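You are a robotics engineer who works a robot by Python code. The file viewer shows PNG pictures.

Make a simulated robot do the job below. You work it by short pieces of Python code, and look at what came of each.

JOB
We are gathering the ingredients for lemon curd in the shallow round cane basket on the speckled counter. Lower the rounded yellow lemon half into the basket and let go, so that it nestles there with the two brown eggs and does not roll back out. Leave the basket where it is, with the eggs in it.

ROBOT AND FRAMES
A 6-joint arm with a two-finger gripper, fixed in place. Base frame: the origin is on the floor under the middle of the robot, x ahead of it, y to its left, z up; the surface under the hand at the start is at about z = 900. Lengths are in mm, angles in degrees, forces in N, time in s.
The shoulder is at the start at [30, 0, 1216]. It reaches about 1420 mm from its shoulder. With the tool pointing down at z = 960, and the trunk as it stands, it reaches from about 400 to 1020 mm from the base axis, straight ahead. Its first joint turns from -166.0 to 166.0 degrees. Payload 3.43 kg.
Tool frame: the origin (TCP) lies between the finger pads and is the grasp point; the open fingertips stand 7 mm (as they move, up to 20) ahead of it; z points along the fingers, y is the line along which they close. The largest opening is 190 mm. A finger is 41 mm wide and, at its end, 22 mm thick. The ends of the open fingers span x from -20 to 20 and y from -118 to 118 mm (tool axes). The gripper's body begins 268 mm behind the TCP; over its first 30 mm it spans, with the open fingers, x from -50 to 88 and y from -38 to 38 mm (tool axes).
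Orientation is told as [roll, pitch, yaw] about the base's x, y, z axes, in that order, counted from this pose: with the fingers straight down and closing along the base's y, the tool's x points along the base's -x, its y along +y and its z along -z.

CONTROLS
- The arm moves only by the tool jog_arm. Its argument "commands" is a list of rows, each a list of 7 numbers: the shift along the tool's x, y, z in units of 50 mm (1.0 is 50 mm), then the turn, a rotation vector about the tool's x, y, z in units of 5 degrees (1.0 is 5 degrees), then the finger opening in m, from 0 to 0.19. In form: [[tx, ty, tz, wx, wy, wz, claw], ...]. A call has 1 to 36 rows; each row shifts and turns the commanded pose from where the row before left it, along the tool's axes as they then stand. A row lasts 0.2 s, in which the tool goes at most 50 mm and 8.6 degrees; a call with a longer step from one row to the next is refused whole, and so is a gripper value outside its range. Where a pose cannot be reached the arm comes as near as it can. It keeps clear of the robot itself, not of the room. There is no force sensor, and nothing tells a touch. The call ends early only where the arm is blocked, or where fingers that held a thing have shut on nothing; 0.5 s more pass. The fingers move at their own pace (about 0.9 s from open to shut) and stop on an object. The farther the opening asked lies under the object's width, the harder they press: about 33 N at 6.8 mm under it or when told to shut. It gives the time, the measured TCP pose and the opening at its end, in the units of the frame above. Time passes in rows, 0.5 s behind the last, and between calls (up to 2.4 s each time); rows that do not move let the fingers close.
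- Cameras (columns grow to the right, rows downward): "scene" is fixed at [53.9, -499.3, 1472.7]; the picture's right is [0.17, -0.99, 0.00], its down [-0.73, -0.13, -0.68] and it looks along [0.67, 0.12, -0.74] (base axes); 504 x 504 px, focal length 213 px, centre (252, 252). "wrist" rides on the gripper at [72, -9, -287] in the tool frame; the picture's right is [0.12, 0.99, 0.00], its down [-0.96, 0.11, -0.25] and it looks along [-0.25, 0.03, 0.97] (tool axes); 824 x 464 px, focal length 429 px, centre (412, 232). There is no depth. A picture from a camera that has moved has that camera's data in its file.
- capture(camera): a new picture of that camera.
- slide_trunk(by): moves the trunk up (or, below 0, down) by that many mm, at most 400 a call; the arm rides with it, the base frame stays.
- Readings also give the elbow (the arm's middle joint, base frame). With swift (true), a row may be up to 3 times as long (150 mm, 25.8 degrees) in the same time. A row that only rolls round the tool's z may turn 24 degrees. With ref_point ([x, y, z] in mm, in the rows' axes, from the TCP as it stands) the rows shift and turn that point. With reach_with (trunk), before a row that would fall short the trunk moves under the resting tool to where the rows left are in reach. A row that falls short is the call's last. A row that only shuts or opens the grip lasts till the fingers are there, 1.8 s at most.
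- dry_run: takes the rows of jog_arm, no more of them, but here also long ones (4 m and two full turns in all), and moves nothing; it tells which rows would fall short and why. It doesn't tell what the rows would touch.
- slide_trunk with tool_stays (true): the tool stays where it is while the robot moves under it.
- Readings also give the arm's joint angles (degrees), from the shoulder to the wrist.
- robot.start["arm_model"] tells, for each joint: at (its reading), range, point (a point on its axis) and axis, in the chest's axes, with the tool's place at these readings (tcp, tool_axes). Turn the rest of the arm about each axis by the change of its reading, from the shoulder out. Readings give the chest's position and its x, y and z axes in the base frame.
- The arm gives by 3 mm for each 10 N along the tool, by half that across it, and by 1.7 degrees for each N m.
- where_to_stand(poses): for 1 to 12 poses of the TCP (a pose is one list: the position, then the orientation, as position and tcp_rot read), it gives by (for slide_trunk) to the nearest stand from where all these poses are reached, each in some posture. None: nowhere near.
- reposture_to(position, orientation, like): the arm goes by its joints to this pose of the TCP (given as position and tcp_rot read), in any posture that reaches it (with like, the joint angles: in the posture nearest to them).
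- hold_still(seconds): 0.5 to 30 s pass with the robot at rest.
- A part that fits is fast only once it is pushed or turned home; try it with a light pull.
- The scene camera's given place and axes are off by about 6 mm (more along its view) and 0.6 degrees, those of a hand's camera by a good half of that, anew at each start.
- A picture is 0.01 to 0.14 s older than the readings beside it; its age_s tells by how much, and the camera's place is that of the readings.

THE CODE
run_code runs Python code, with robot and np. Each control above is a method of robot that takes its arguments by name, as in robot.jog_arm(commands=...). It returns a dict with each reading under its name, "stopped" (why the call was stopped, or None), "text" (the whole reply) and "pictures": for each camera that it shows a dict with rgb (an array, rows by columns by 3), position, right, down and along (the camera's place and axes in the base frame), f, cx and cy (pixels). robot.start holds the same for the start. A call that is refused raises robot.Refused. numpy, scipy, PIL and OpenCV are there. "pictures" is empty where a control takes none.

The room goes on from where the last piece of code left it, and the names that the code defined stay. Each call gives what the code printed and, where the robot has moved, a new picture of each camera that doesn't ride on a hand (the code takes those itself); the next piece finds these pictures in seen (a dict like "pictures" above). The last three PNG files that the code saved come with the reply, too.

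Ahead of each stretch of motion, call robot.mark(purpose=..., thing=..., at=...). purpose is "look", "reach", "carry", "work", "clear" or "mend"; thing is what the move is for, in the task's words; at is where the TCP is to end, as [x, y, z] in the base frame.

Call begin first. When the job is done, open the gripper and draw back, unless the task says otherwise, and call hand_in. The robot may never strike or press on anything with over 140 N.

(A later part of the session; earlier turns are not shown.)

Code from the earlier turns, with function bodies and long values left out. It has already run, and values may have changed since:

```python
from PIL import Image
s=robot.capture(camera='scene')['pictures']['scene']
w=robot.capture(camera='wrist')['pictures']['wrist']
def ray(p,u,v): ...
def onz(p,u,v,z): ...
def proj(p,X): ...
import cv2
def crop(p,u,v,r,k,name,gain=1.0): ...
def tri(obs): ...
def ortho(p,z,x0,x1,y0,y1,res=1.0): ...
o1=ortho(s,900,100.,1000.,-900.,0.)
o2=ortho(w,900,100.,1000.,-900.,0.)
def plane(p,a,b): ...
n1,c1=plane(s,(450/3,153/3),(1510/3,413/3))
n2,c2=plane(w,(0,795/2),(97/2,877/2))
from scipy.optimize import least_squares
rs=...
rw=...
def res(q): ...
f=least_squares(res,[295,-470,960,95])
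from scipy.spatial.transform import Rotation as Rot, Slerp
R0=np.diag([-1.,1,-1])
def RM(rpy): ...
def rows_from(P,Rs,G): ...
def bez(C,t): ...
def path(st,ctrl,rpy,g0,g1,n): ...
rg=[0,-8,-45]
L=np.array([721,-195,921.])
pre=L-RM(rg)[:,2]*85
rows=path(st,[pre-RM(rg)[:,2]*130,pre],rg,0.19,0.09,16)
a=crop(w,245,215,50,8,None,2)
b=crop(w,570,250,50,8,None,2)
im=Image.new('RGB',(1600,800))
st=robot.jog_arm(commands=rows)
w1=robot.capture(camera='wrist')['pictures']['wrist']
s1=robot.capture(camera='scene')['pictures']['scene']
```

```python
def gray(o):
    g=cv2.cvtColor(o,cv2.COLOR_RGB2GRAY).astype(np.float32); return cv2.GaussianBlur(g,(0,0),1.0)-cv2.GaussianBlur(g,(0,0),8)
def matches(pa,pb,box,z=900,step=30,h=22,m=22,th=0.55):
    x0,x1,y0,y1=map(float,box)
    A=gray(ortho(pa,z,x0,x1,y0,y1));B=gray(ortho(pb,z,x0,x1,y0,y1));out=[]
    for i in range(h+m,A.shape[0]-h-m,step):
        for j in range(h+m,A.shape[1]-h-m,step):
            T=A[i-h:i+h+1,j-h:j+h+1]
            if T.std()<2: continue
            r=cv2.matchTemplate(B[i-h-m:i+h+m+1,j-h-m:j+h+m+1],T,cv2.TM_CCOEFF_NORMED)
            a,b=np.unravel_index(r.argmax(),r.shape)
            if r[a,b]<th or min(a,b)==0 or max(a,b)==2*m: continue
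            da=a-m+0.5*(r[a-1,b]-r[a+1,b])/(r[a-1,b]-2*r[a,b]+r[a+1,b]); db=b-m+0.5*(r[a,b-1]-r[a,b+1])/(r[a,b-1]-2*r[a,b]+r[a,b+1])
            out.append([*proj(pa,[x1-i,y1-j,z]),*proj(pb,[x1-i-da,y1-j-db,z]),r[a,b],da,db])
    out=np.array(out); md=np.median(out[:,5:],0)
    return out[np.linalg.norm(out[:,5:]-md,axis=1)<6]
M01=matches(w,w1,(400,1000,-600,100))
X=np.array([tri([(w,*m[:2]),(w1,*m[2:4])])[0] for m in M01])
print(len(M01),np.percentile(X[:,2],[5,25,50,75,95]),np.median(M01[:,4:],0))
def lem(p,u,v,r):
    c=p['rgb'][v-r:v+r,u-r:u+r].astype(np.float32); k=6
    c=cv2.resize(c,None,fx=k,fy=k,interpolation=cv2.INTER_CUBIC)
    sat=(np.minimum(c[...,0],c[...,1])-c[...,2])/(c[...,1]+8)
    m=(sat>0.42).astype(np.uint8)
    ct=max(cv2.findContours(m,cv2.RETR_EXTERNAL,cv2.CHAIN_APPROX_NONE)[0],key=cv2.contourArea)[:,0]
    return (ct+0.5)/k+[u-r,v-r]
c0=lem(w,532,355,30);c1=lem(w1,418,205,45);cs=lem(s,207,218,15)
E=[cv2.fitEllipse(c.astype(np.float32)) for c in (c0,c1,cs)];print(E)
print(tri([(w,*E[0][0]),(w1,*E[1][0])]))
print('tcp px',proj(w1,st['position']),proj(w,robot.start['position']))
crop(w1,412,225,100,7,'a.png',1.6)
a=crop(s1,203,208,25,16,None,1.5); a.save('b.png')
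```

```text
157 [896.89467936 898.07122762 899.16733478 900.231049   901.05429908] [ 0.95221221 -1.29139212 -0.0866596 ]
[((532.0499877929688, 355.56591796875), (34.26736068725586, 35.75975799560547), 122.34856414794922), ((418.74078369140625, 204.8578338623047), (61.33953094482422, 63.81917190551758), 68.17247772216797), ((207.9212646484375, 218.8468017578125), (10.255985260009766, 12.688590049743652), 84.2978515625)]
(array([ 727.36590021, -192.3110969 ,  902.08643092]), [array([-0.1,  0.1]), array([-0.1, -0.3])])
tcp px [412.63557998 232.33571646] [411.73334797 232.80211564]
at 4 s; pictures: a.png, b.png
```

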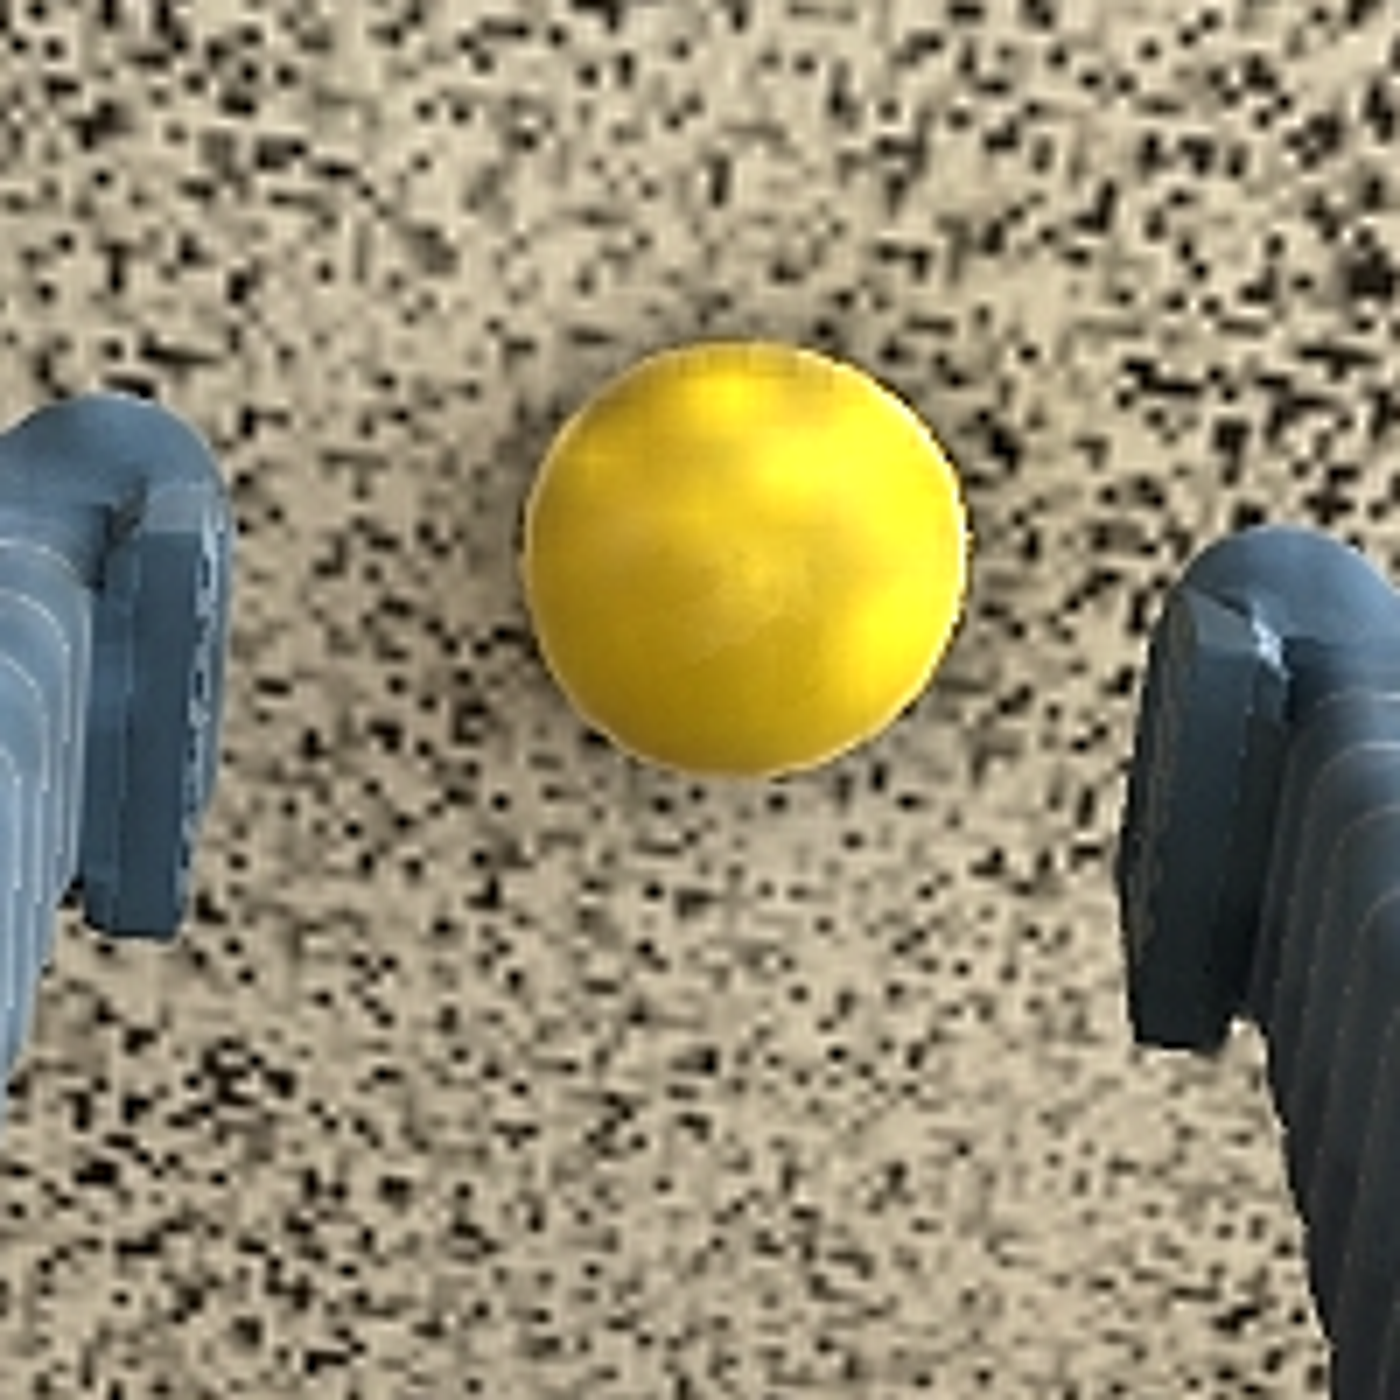

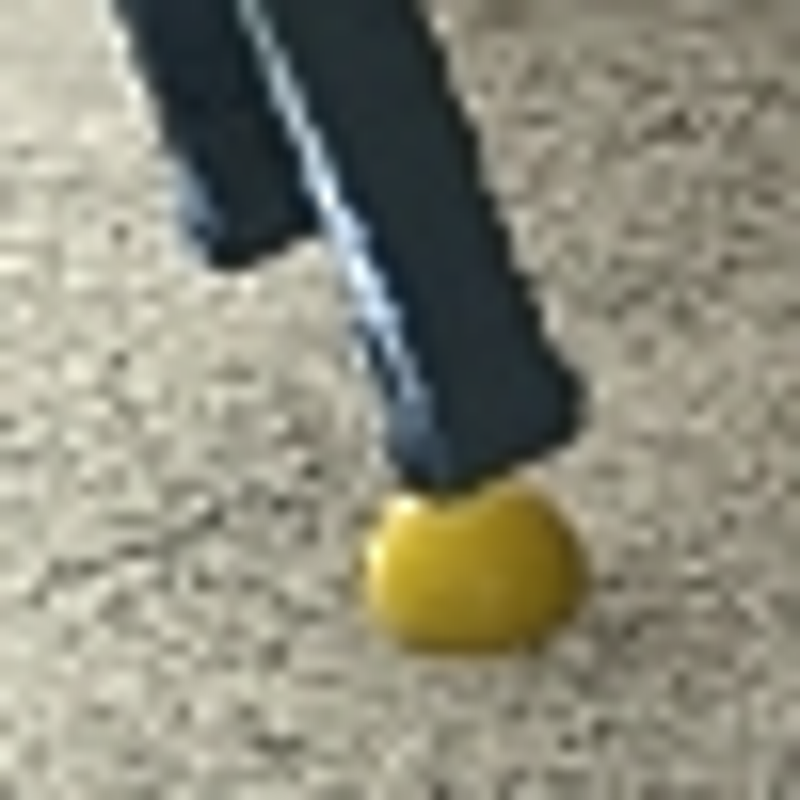

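```python
Ms=matches(w,s,(150,900,-1000,-100),th=0.45); print(len(Ms))
def adj(p,q):
    A=np.stack([p['right'],p['down'],p['along']],1); B=A@Rot.from_rotvec(np.radians(q[3:6])).as_matrix()
    r=dict(p); r['position']=p['position']+A@q[:3]; r['right'],r['down'],r['along']=B.T; return r
def onzv(p,uv,z):
    d=p['along']+np.outer((uv[:,0]-p['cx'])/p['f'],p['right'])+np.outer((uv[:,1]-p['cy'])/p['f'],p['down'])
    return p['position']+d*((z-p['position'][2])/d[:,2])[:,None]
def projv(p,X):
    D=X-p['position'];z=D@p['along'];return np.stack([p['cx']+p['f']*(D@p['right'])/z,p['cy']+p['f']*(D@p['down'])/z],1)
def ba(q):
    a=adj(adj(w,q[:6]),q[13:19]);b=adj(adj(w1,q[:6]),q[19:25]);c=adj(s,q[6:12]);z=q[12]
    return np.r_[((projv(b,onzv(a,M01[:,:2],z))-M01[:,2:4])/0.5).ravel(),((projv(c,onzv(a,Ms[:,:2],z))-Ms[:,2:4])/0.4).ravel(),
      q[:3]/2.5,q[3:6]/0.25,q[6:9]/5,q[9:12]/0.45,q[13:16]/0.4,q[16:19]/0.08,q[19:22]/0.4,q[22:25]/0.08]
q0=np.zeros(25);q0[12]=900
f=least_squares(ba,q0,loss='soft_l1');q=f.x
sd=np.sqrt(np.diag(np.linalg.inv(f.jac.T@f.jac)))
print(np.round(q,2),np.round(sd,2),np.std(f.fun))
W0=adj(adj(w,q[:6]),q[13:19]);W1=adj(adj(w1,q[:6]),q[19:25]);S=adj(s,q[6:12])
th,ph=np.meshgrid(np.linspace(0,2*np.pi,120),np.linspace(0,np.pi/2,40))
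ang=np.linspace(0,2*np.pi,24,endpoint=False);N=np.stack([np.cos(ang),np.sin(ang)])
def lres(l):
    X=np.stack([l[0]+l[2]*np.cos(ph)*np.cos(th),l[1]+l[2]*np.cos(ph)*np.sin(th),l[4]+l[3]*np.sin(ph)],-1).reshape(-1,3)
    return np.concatenate([(projv(p,X)@N).max(0)-(c@N).max(0)-o for p,c,o in((W0,c0,0),(W1,c1,0),(S,cs,0.4))])
g=least_squares(lres,[727,-192,29,30,900]);print(g.x,np.round(g.fun,1))
R=RM(st['tcp_rot'])
for p in (w1,W1):
  for uv in [(312+185/7,125+938/7),(312+1135/7,125+1045/7),(312+198/7,125+533/7),(312+1195/7,125+648/7)]:
    o,d=ray(p,*uv);o=R.T@(o-st['position']);d=R.T@d;print(np.round(o+d*(-19-o[2])/d[2],1))
```

```text
278
[-3.1000e-01  2.0000e+00  1.3700e+00 -7.0000e-02  1.4000e-01  2.4000e-01
  5.3300e+00 -2.0800e+00 -3.3000e+00  3.8000e-01 -3.1000e-01 -2.0000e-01
  9.0303e+02  9.0000e-02  1.1000e-01 -1.2000e-01 -7.0000e-02  6.0000e-02
 -2.0000e-02 -1.0000e-01 -7.0000e-02  1.5000e-01  6.0000e-02 -4.0000e-02
  4.0000e-02] [1.84 2.18 2.67 0.09 0.1  0.2  2.99 3.01 2.75 0.06 0.15 0.16 3.29 0.41
 0.41 0.41 0.09 0.08 0.06 0.41 0.4  0.42 0.08 0.08 0.06] 0.4283612358885039
[ 728.98704133 -192.51105305   29.66932879   25.69780445  904.64789364] [ 1.   0.3  0.   0.1  0.1 -0.3 -0.3  0.1  0.8  1.   1.4  1.4  1.   0.2
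 -0.3 -0.8 -0.8  0.5  0.3 -0.2  0.2  1.   1.2  1.1 -0.4  0.1  0.1 -0.1
  0.9  0.9  0.3 -0.2 -0.5 -1.1 -2.2 -1.9  0.4  0.6  0.4  0.6  0.5 -0.2
 -0.1 -0.2 -0.1 -0.2 -1.5 -2.1  0.3  0.3  0.3  0.1 -0.3 -0.3  0.1 -0.1
 -0.1  0.3  0.3  0.3  0.4  0.3 -0.  -0.1 -0.2 -0.2 -0.1 -0.1 -0.   0.1
  0.1  0.3]
[-19.1 -47.  -19. ]
[-18.8  43.5 -19. ]
[ 19.7 -48.9 -19. ]
[ 20.  43. -19.]
[-20.7 -46.6 -19. ]
[-20.9  43.6 -19. ]
[ 17.8 -48.3 -19. ]
[ 17.8  43.2 -19. ]
at 4 s; pictures: none, as the robot has not moved
```

```python
G=np.array([729,-190.8,921.]); rg=[0,-2.5,-45]
robot.mark(purpose='reach',thing='lemon half',at=[float(x) for x in G])
rows=path(st,[G+[0,0,40],G],rg,0.09,0.078,9)
st=robot.jog_arm(commands=rows); print(st['text']); st2=st
w2=robot.capture(camera='wrist')['pictures']['wrist']; s2=robot.capture(camera='scene')['pictures']['scene']
crop(w2,412,225,100,6,'a.png',1.5); crop(s2,205,210,30,14,'b.png',1.4)
```

```text
time_s: 6.6
position: [727.4, -190.0, 920.6]
tcp_rot: [-0.3, -2.3, -45.0]
finger_gap: 79.6
joint angles: [14.4, 38.8, 0.0, 100.0, -2.3, 39.3, 32.4]
elbow: [408.4, -98.0, 1633.1]
joints allow a turn about the tool's z of: [140.0, -200.0]
trunk travel left (down, up): [-193.0, 247.0]
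chest position: [1.5, 0.3, 1214.3]
chest axes: [[1.0, 0.0001, -0.001], [-0.0001, 1.0, 0.0001], [0.001, -0.0001, 1.0]]
at 7 s; pictures: scene, a.png, b.png
```

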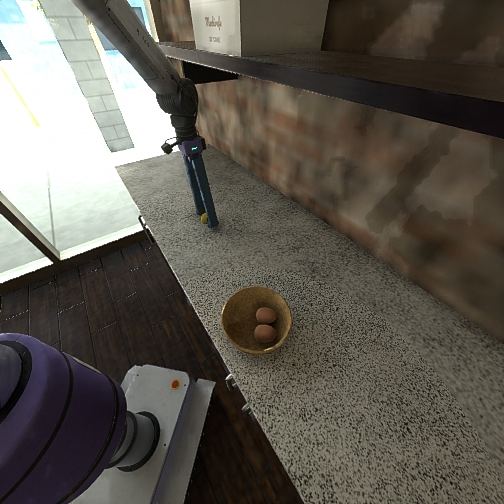

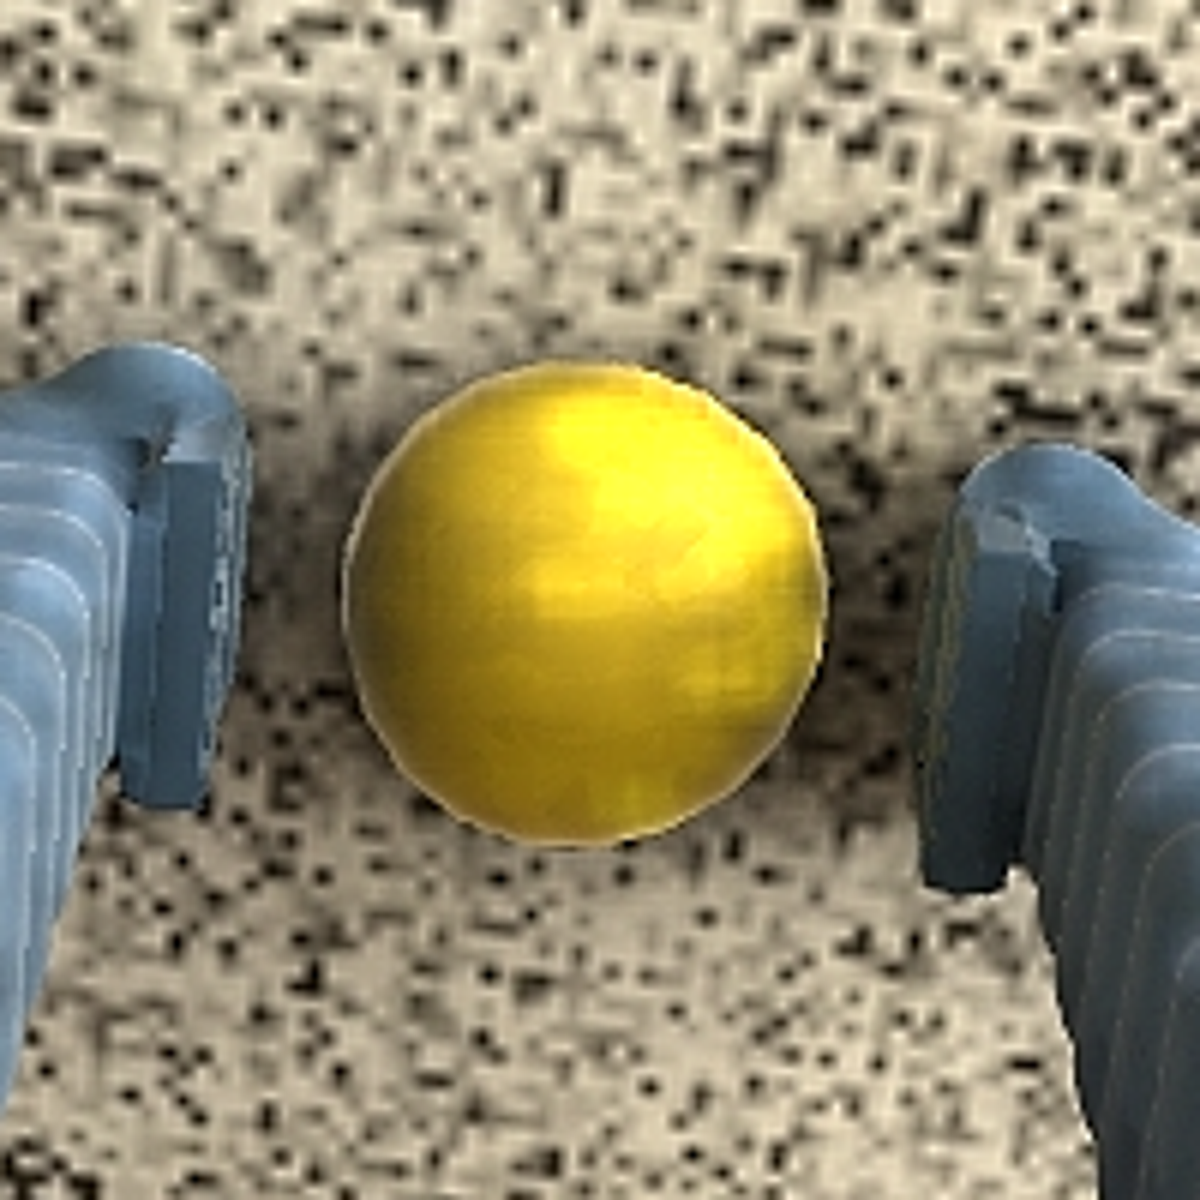

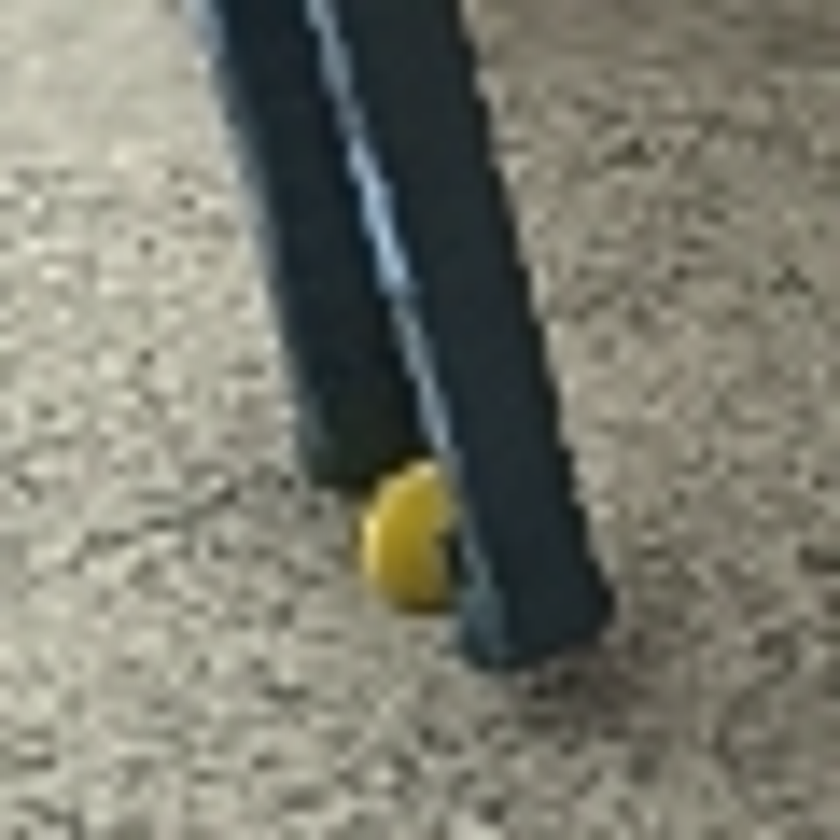

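```python
st=robot.jog_arm(commands=[[0,0,0,0,0,0,g] for g in (0.066,0.057,0.049,0.049)]); print(st['text']); st3=st
w3=robot.capture(camera='wrist')['pictures']['wrist']; s3=robot.capture(camera='scene')['pictures']['scene']
crop(w3,412,225,100,6,'a.png',1.5); crop(s3,205,210,30,14,'b.png',1.4)
```

```text
time_s: 8.2
position: [728.8, -191.0, 923.9]
tcp_rot: [-0.5, -2.5, -45.0]
finger_gap: 53.3
joint angles: [14.3, 38.7, 0.0, 99.8, -2.6, 39.6, 32.7]
elbow: [409.3, -98.5, 1631.2]
joints allow a turn about the tool's z of: [140.0, -200.0]
trunk travel left (down, up): [-193.0, 247.0]
chest position: [1.2, 0.4, 1214.2]
chest axes: [[1.0, 0.0001, -0.0007], [-0.0001, 1.0, 0.0], [0.0007, 0.0, 1.0]]
at 8 s; pictures: scene, a.png, b.png
```

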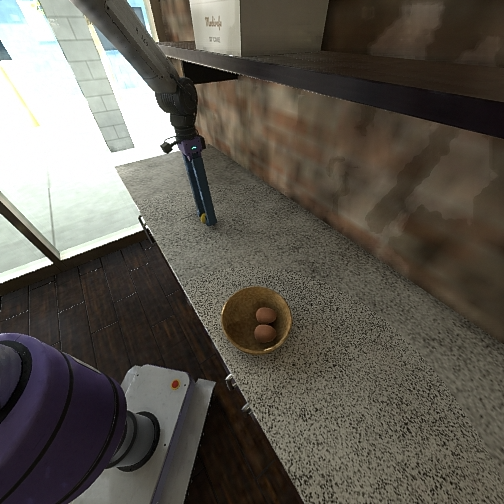

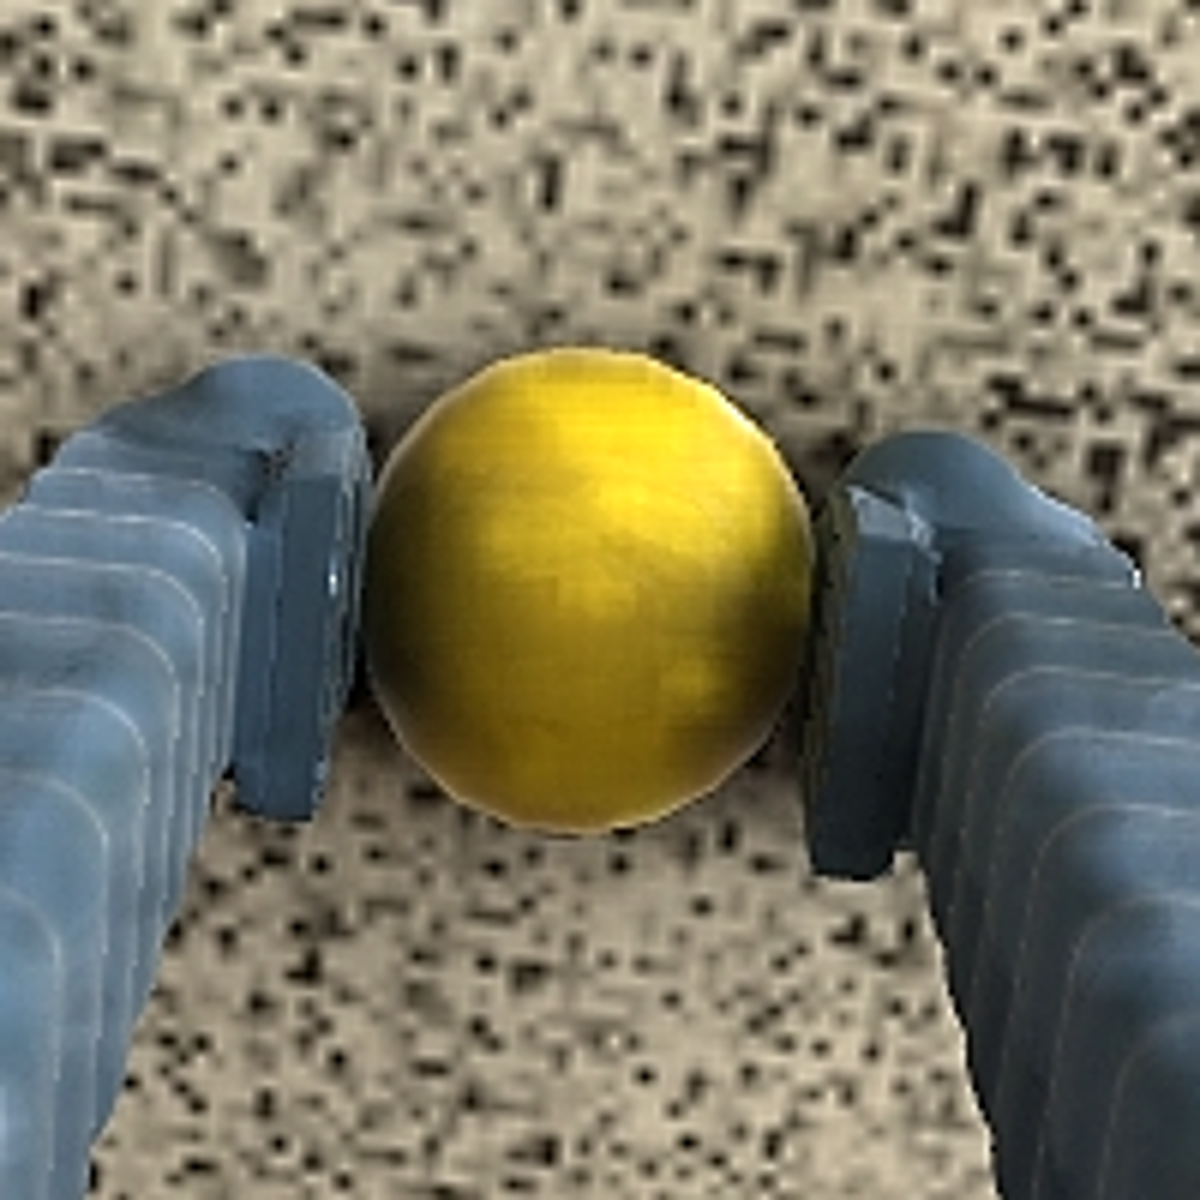

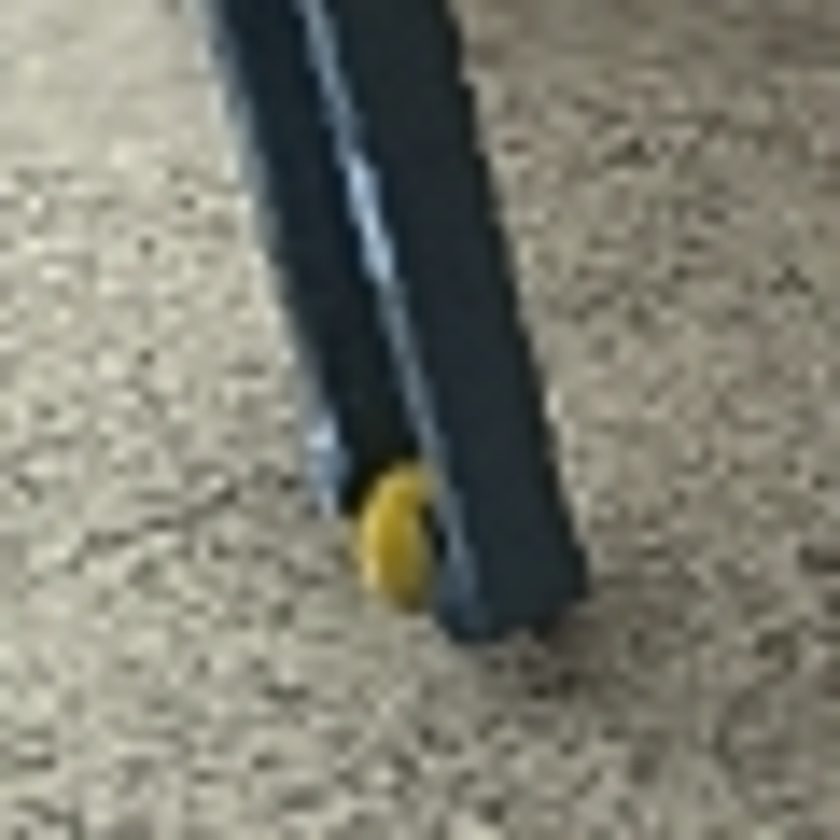

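```python
def loc(p,ref,z,box):
    P=adj(p,q[:6]); M=matches(ref,P,box,z=z,m=10); X=onzv(ref,M[:,:2],z)
    f=least_squares(lambda e:(projv(adj(P,e),X)-M[:,2:4]).ravel()/0.2,np.zeros(6),loss='soft_l1')
    Q=adj(P,f.x); print(len(M),np.round(f.x,2),np.round(np.median(abs(f.fun))*0.2,2)); return P,Q
r3=robot.capture(camera='wrist'); w3b=r3['pictures']['wrist']; print(r3['text'])
for p,t in((w2,st2),(w3,st3),(w3b,st3)):
    P,Q=loc(p,W1,q[12],(450,1000,-500,100))
    A=np.stack([P['right'],P['down'],P['along']],1);B=np.stack([Q['right'],Q['down'],Q['along']],1)
    print('tcp',np.round(Q['position']+B@A.T@(t['position']-P['position']),1),t['position'])
    e=cv2.fitEllipse(lem(p,410,224,50).astype(np.float32)); print(e,onz(Q,*e[0],906))
```

```text
taken
151 [-0.06 -0.75 -1.22 -0.01  0.   -0.09] 0.03
tcp [ 726.6 -189.4  921.6] [727.4, -190.0, 920.6]
((410.485107421875, 225.23899841308594), (76.20848846435547, 79.96844482421875), 32.25008773803711) [ 728.41252411 -192.13352133  906.        ]
141 [ 0.43 -0.79  0.43  0.08 -0.05 -0.07] 0.02
tcp [ 728.1 -190.3  923.2] [728.8, -191.0, 923.9]
((410.7154541015625, 222.939208984375), (70.67637634277344, 79.10608673095703), 7.444722652435303) [ 728.32565476 -191.2045173   906.        ]
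141 [ 0.43 -0.8   0.43  0.08 -0.05 -0.07] 0.03
tcp [ 728.1 -190.3  923.2] [728.8, -191.0, 923.9]
((410.7850341796875, 222.9419708251953), (70.5128173828125, 79.1072006225586), 6.850089073181152) [ 728.35788194 -191.16581255  906.        ]
at 8 s; pictures: none, as the robot has not moved
```

```python
robot.mark(purpose='carry',thing='lemon half',at=[298,-437,932])
p0=np.array(st['position'])
rows=path(st,[p0+[0,0,15],p0+[-3,-1,26]],[0,-2.5,-45],0.049,0.049,4)
st=robot.jog_arm(commands=rows); print(st['text']); st4=st
w4=robot.capture(camera='wrist')['pictures']['wrist']; s4=robot.capture(camera='scene')['pictures']['scene']
print(cv2.fitEllipse(lem(w4,410,224,50).astype(np.float32)))
crop(w4,412,225,100,6,'a.png',1.5); crop(s4,205,210,30,14,'b.png',1.4)
```

```text
time_s: 9.4
position: [726.4, -191.1, 946.4]
tcp_rot: [0.2, -2.4, -45.1]
finger_gap: 48.8
joint angles: [14.9, 36.8, 0.0, 99.8, -1.4, 41.2, 31.2]
elbow: [397.3, -95.5, 1644.9]
joints allow a turn about the tool's z of: [140.0, -200.0]
trunk travel left (down, up): [-193.0, 247.0]
chest position: [1.6, 0.3, 1214.2]
chest axes: [[1.0, 0.0, -0.0011], [0.0, 1.0, 0.0001], [0.0011, -0.0001, 1.0]]
((412.32806396484375, 213.78842163085938), (69.81061553955078, 73.16500091552734), 0.5455731749534607)
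at 9 s; pictures: scene, a.png, b.png
```

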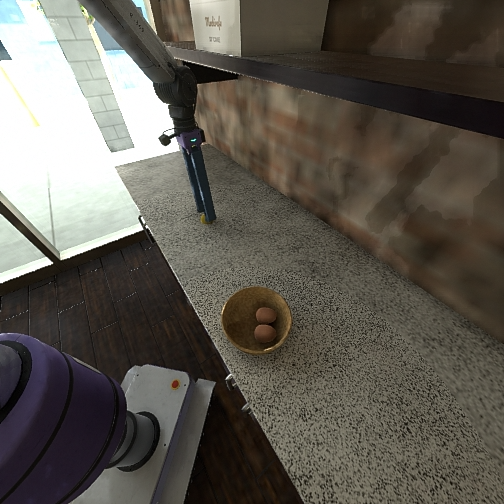

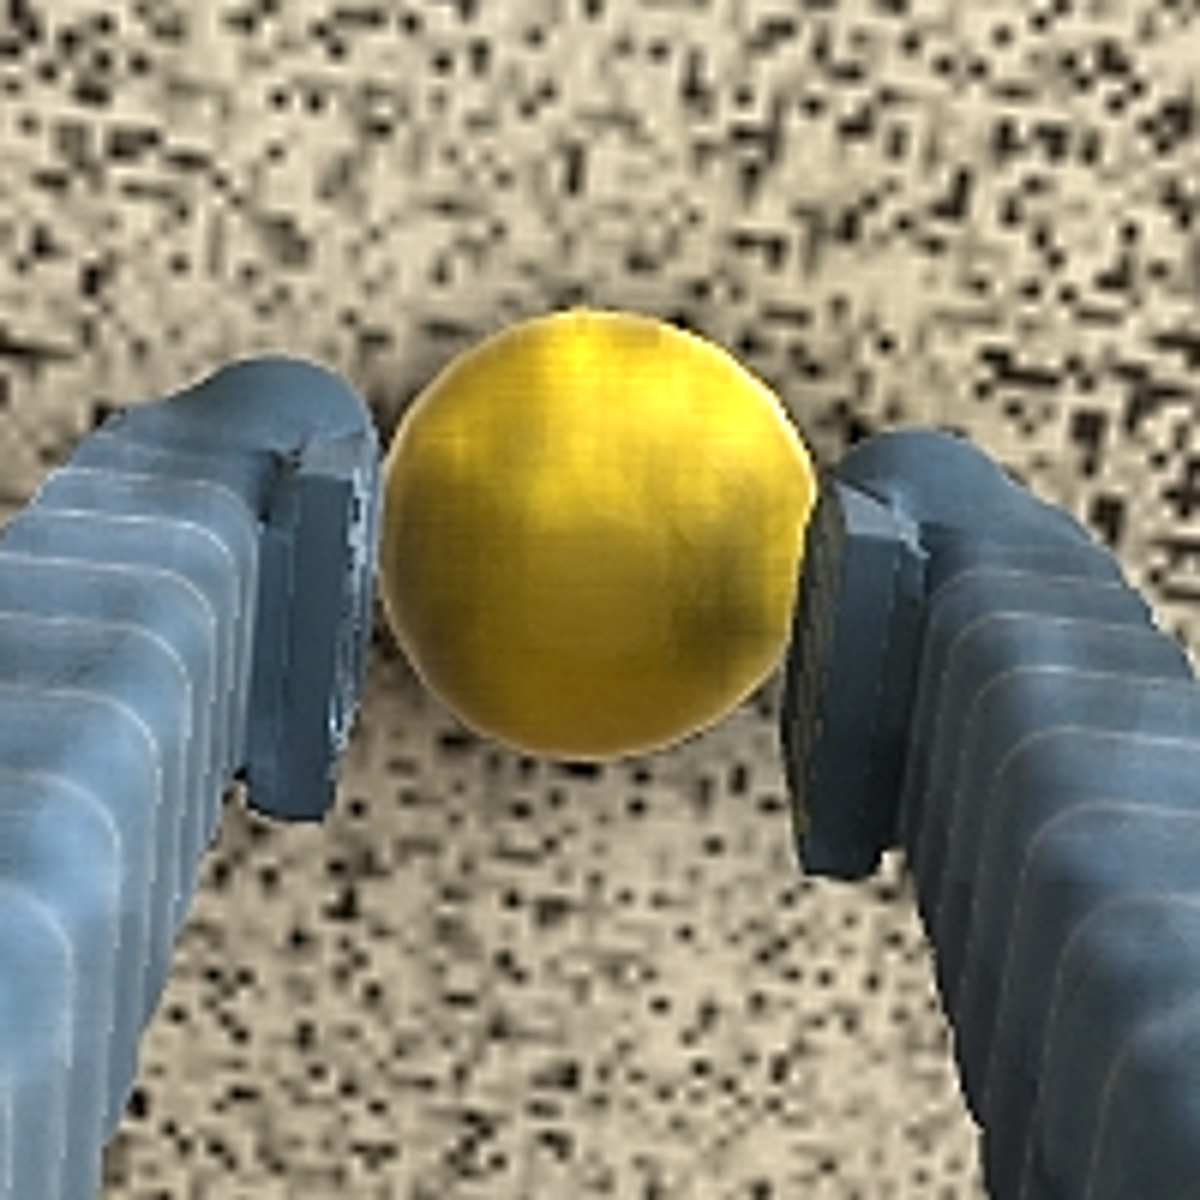

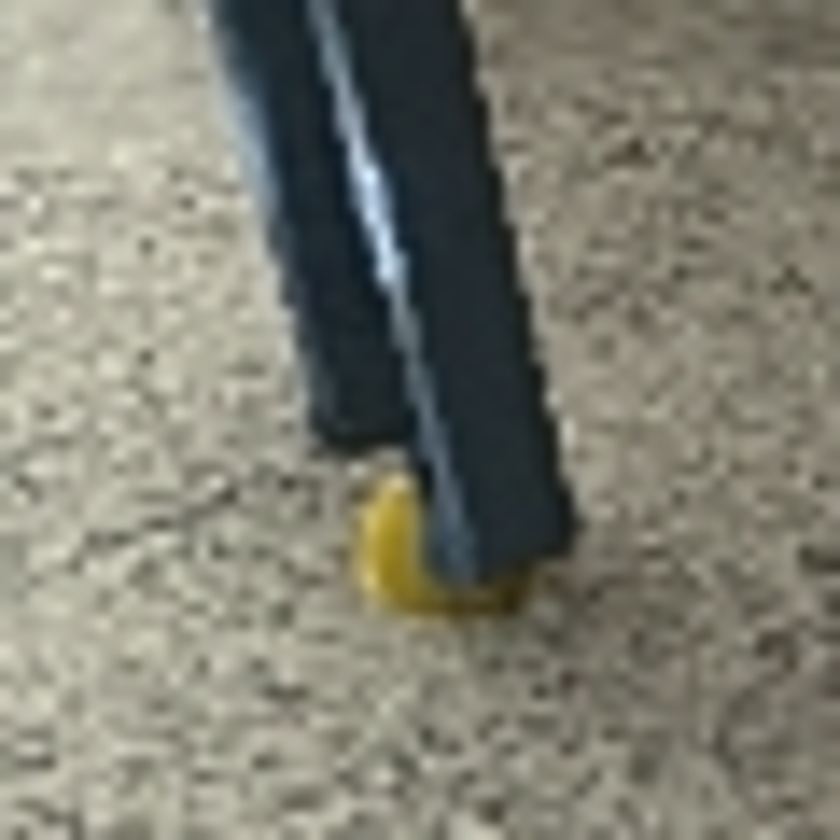

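```python
def tool_true(p,t):
    P,Q=loc(p,W1,q[12],(450,1000,-500,100))
    A=np.stack([P['right'],P['down'],P['along']],1);B=np.stack([Q['right'],Q['down'],Q['along']],1)
    return Q,Q['position']+B@A.T@(t['position']-P['position']),B@A.T@RM(t['tcp_rot'])
from PIL import ImageDraw
im=Image.new('RGB',(1680,840))
for k,(p,sp,t) in enumerate(((w2,s2,st2),(w4,s4,st4))):
    Q,T,R=tool_true(p,t); print(T)
    a=crop(sp,205,210,30,14,None,1.6); d=ImageDraw.Draw(a)
    for sg in(-1,1):
        pts=[]
        for x in(-11,11):
            for i in np.linspace(0,np.pi,20):
                for j in np.linspace(0,2*np.pi,30):
                    pts.append(T+R@(np.array([x-1.5,-2+sg*(t['finger_gap']/2+10.7),9])+10*np.array([np.cos(i),np.sin(i)*np.cos(j),np.sin(i)*np.sin(j)])))
        h=cv2.convexHull(((projv(S,np.array(pts))-[175,180])*14).astype(np.float32))[:,0]
        d.line([tuple(x) for x in h]+[tuple(h[0])],fill=(255,0,0))
    im.paste(a,(840*k,0))
im.save('a.png')
print(onz(Q,412.3,214,906))
im=Image.new('RGB',(1600,800))
l=[729,-192.4,29.5,29.5,903]
X=np.stack([l[0]+l[2]*np.cos(ph)*np.cos(th),l[1]+l[2]*np.cos(ph)*np.sin(th),l[4]+l[3]*np.sin(ph)],-1).reshape(-1,3)
for k,(p,u,v,r,kk) in enumerate(((S,208,218,10,40),(W0,532,355,25,16))):
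    a=crop(p,u,v,r,kk,None,1.4); d=ImageDraw.Draw(a)
    h=cv2.convexHull(((projv(p,X)-[u-r,v-r])*kk).astype(np.float32))[:,0]
    d.line([tuple(x) for x in h]+[tuple(h[0])],fill=(255,0,0)); im.paste(a,(800*k,0))
im.save('b.png')
```

```text
151 [-0.06 -0.75 -1.22 -0.01  0.   -0.09] 0.03
[ 726.5811793  -189.39133441  921.57930444]
155 [-0.23 -0.73 -0.86 -0.01  0.05  0.  ] 0.02
[ 725.68787743 -190.50680051  947.01870268]
[ 726.12686702 -191.27613307  906.        ]
at 9 s; pictures: a.png, b.png
```

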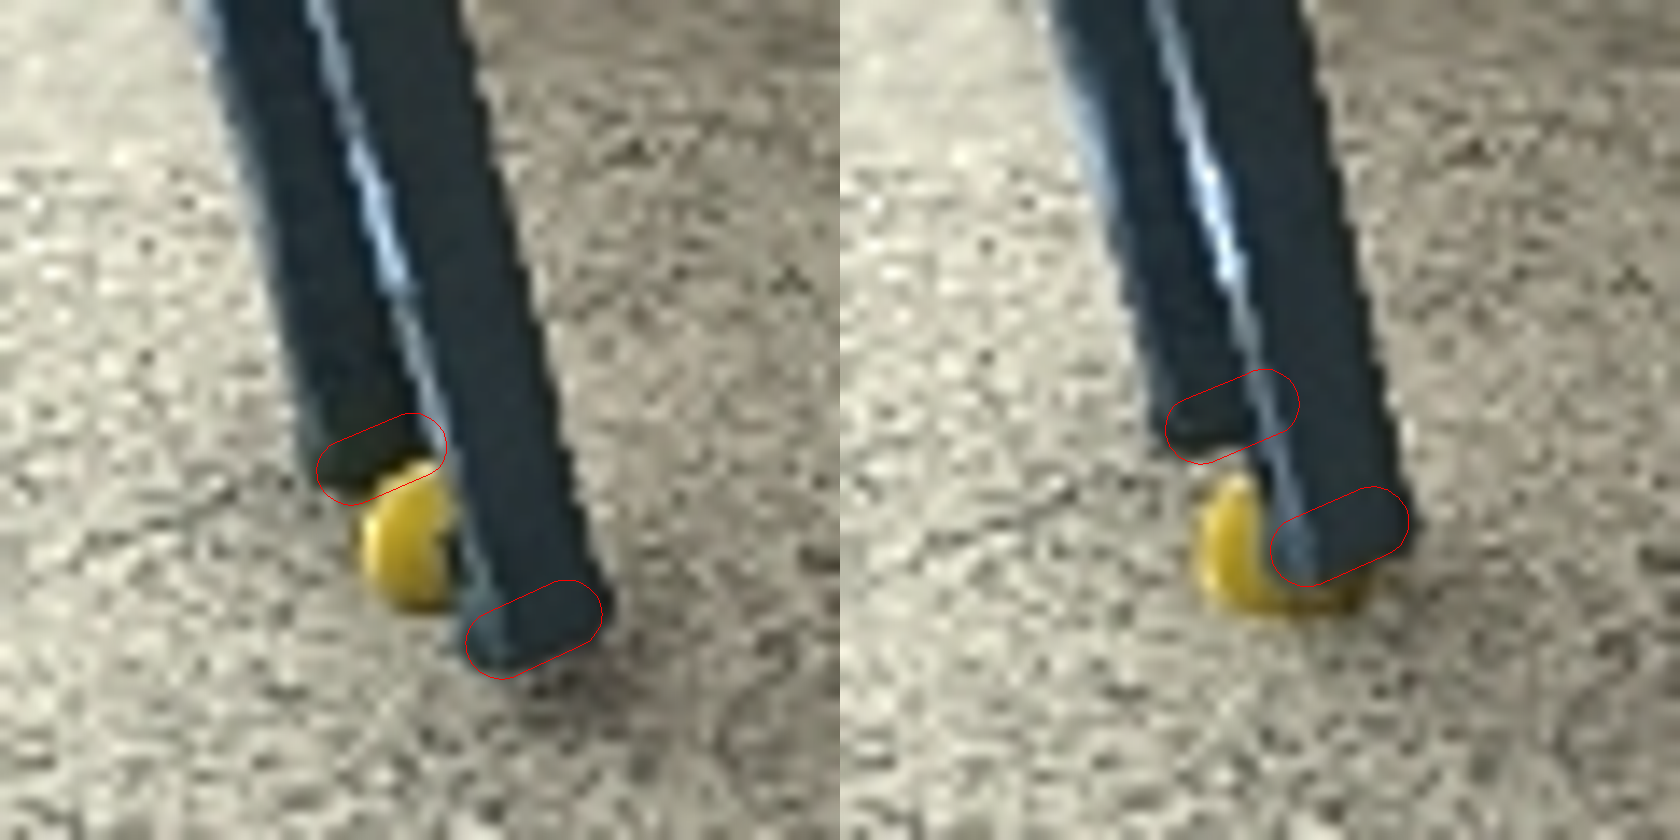

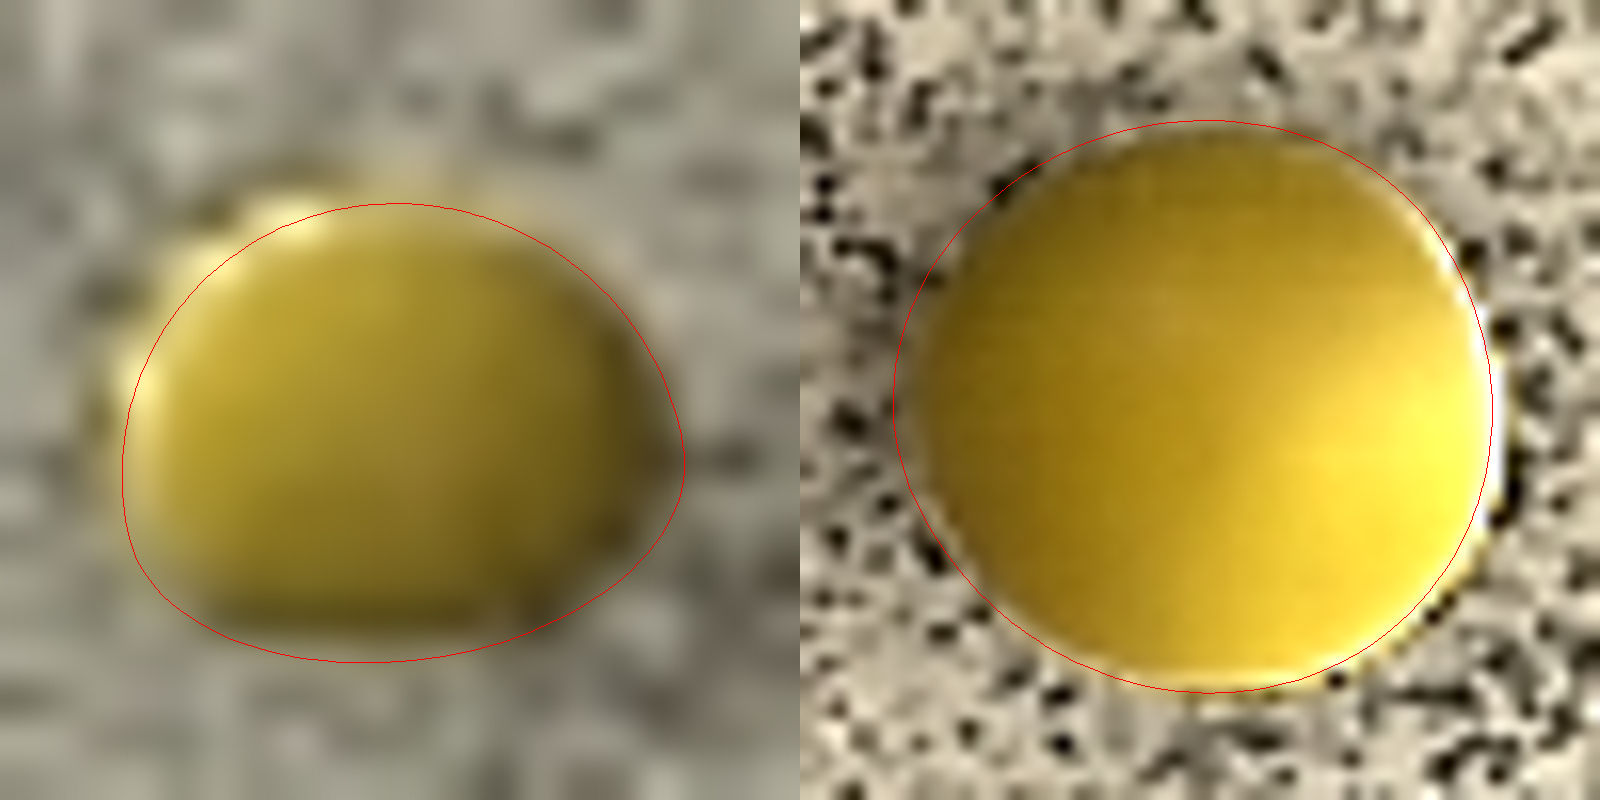

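```python
G=np.array([727.5,-190.8,916.])
robot.mark(purpose='mend',thing='lemon half',at=[float(x) for x in G])
rows=path(st,[G],[0,0,-45],0.072,0.072,7)
st=robot.jog_arm(commands=rows); print(st['text']); st5=st
w5=robot.capture(camera='wrist')['pictures']['wrist']; s5=robot.capture(camera='scene')['pictures']['scene']
Q,T,R=tool_true(w5,st);print(T,Rot.from_matrix(R@R0).as_euler('xyz',degrees=True))
print(cv2.fitEllipse(lem(w5,410,224,50).astype(np.float32)))
crop(w5,412,225,100,6,'a.png',1.5); crop(s5,205,210,30,14,'b.png',1.4)
```

```text
time_s: 11.0
position: [726.6, -190.9, 918.5]
tcp_rot: [0.0, 0.4, -45.0]
finger_gap: 71.9
joint angles: [15.5, 40.0, 0.0, 97.7, 0.4, 42.6, 29.2]
elbow: [413.8, -105.2, 1623.8]
joints allow a turn about the tool's z of: [140.0, -200.0]
trunk travel left (down, up): [-193.0, 247.0]
chest position: [1.2, 0.6, 1214.3]
chest axes: [[1.0, 0.0, -0.0007], [0.0, 1.0, -0.0002], [0.0007, 0.0002, 1.0]]
142 [ 0.62 -0.78  0.7  -0.04 -0.06 -0.08] 0.02
[ 726.49394914 -190.41055606  917.70993283] [ -0.07256396   0.35125663 -44.9362192 ]
((411.71942138671875, 225.29286193847656), (75.32688903808594, 80.15071868896484), 13.761902809143066)
at 11 s; pictures: scene, a.png, b.png
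```

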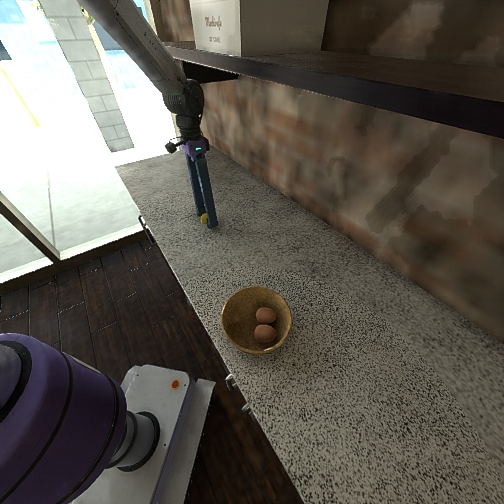

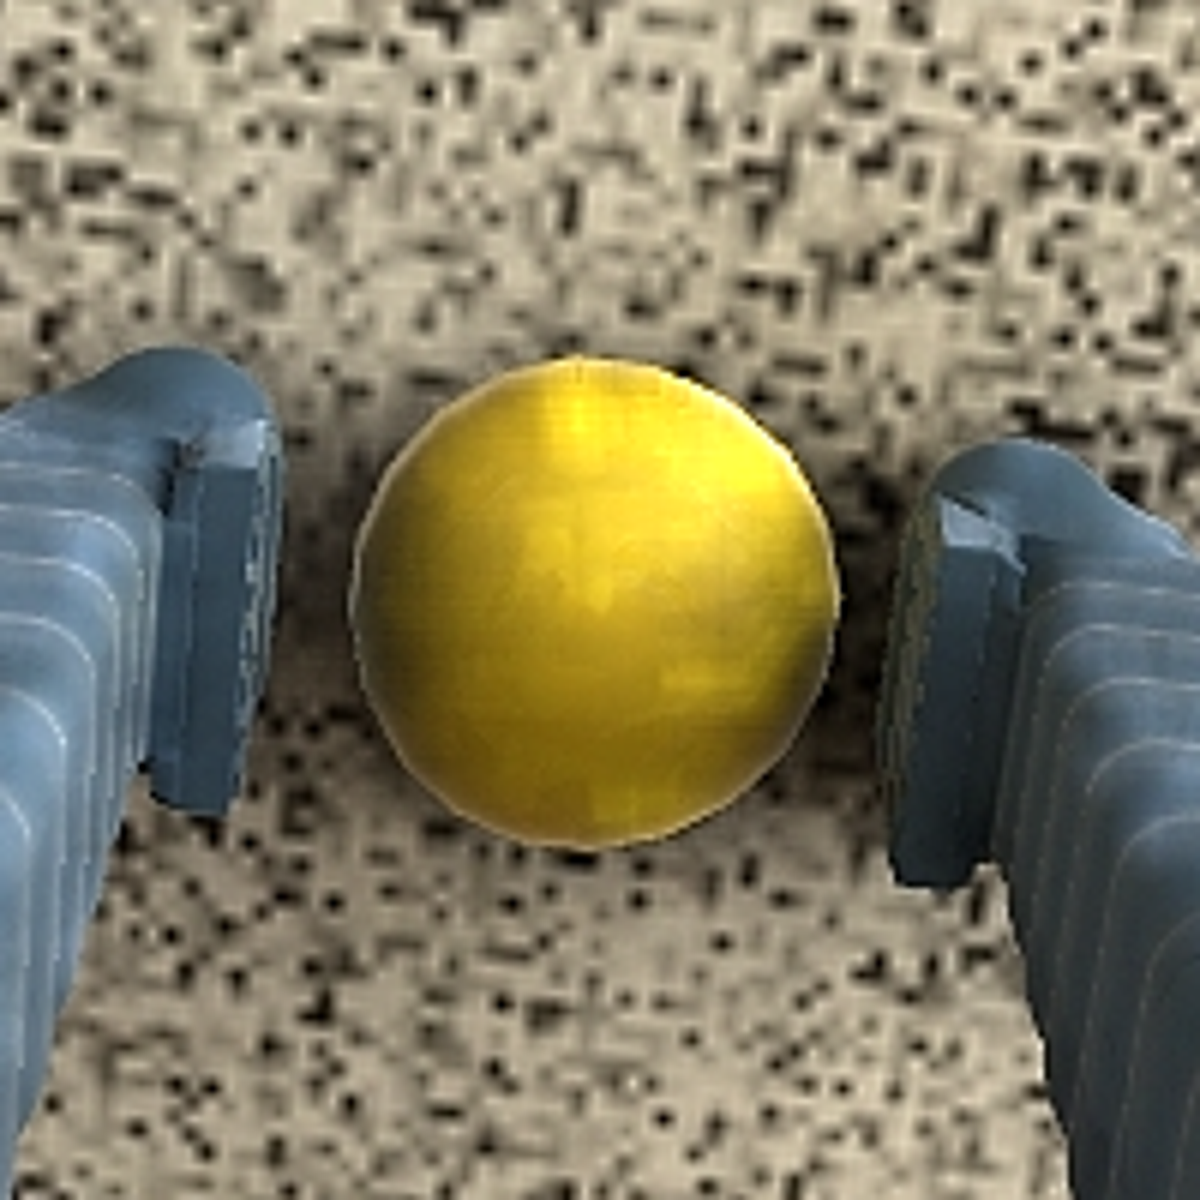

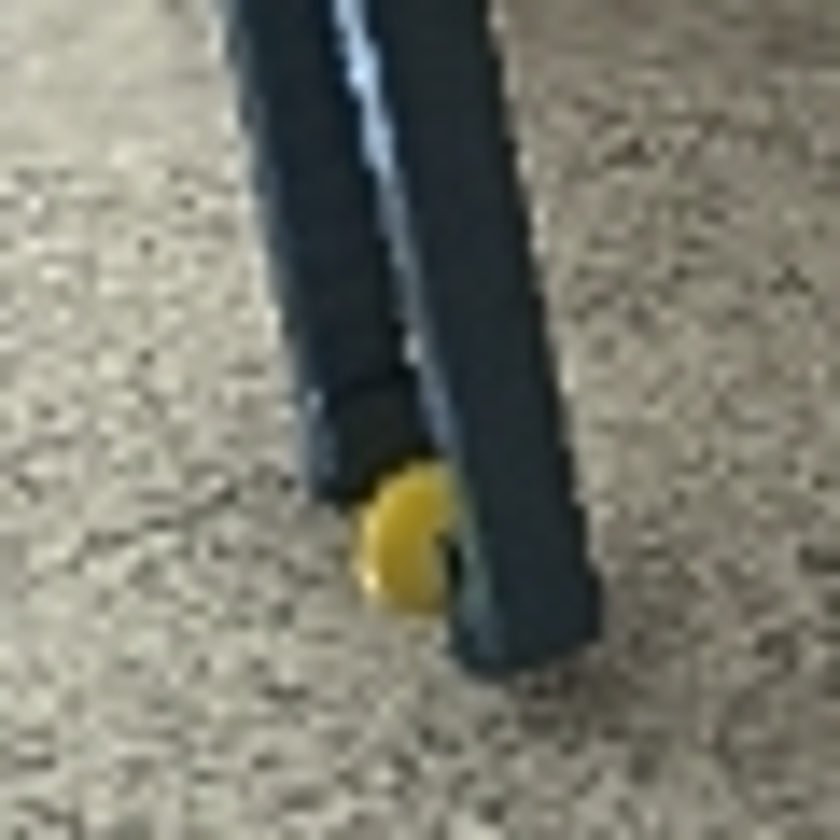

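```python
st=robot.jog_arm(commands=[[0,0.01,dz,0,0,0,g] for dz,g in ((0.02,0.062),(0.02,0.056),(0.02,0.050),(0,0.050))]); print(st['text']); st6=st
w6=robot.capture(camera='wrist')['pictures']['wrist']; s6=robot.capture(camera='scene')['pictures']['scene']
Q,T,R=tool_true(w6,st);print(T,Rot.from_matrix(R@R0).as_euler('xyz',degrees=True))
print(cv2.fitEllipse(lem(w6,410,224,50).astype(np.float32)))
crop(w6,412,225,100,6,'a.png',1.5); crop(s6,205,210,30,14,'b.png',1.4)
```

```text
time_s: 12.2
position: [728.4, -190.8, 919.0]
tcp_rot: [0.1, 0.1, -45.2]
finger_gap: 54.1
joint angles: [15.3, 40.0, 0.0, 97.6, 0.1, 42.4, 29.8]
elbow: [415.8, -106.9, 1624.3]
joints allow a turn about the tool's z of: [140.0, -200.0]
trunk travel left (down, up): [-193.0, 247.0]
chest position: [0.7, -1.4, 1214.0]
chest axes: [[1.0, 0.0, -0.0002], [0.0, 1.0, -0.0001], [0.0002, 0.0001, 1.0]]
140 [-0.42 -1.01 -0.04  0.09 -0.04 -0.08] 0.02
[ 726.88747392 -190.42441829  918.71050843] [ 3.19901353e-02  1.78472626e-01 -4.51291600e+01]
((410.6054382324219, 224.1692657470703), (70.9007339477539, 79.66097259521484), 5.333723545074463)
at 12 s; pictures: scene, a.png, b.png
```

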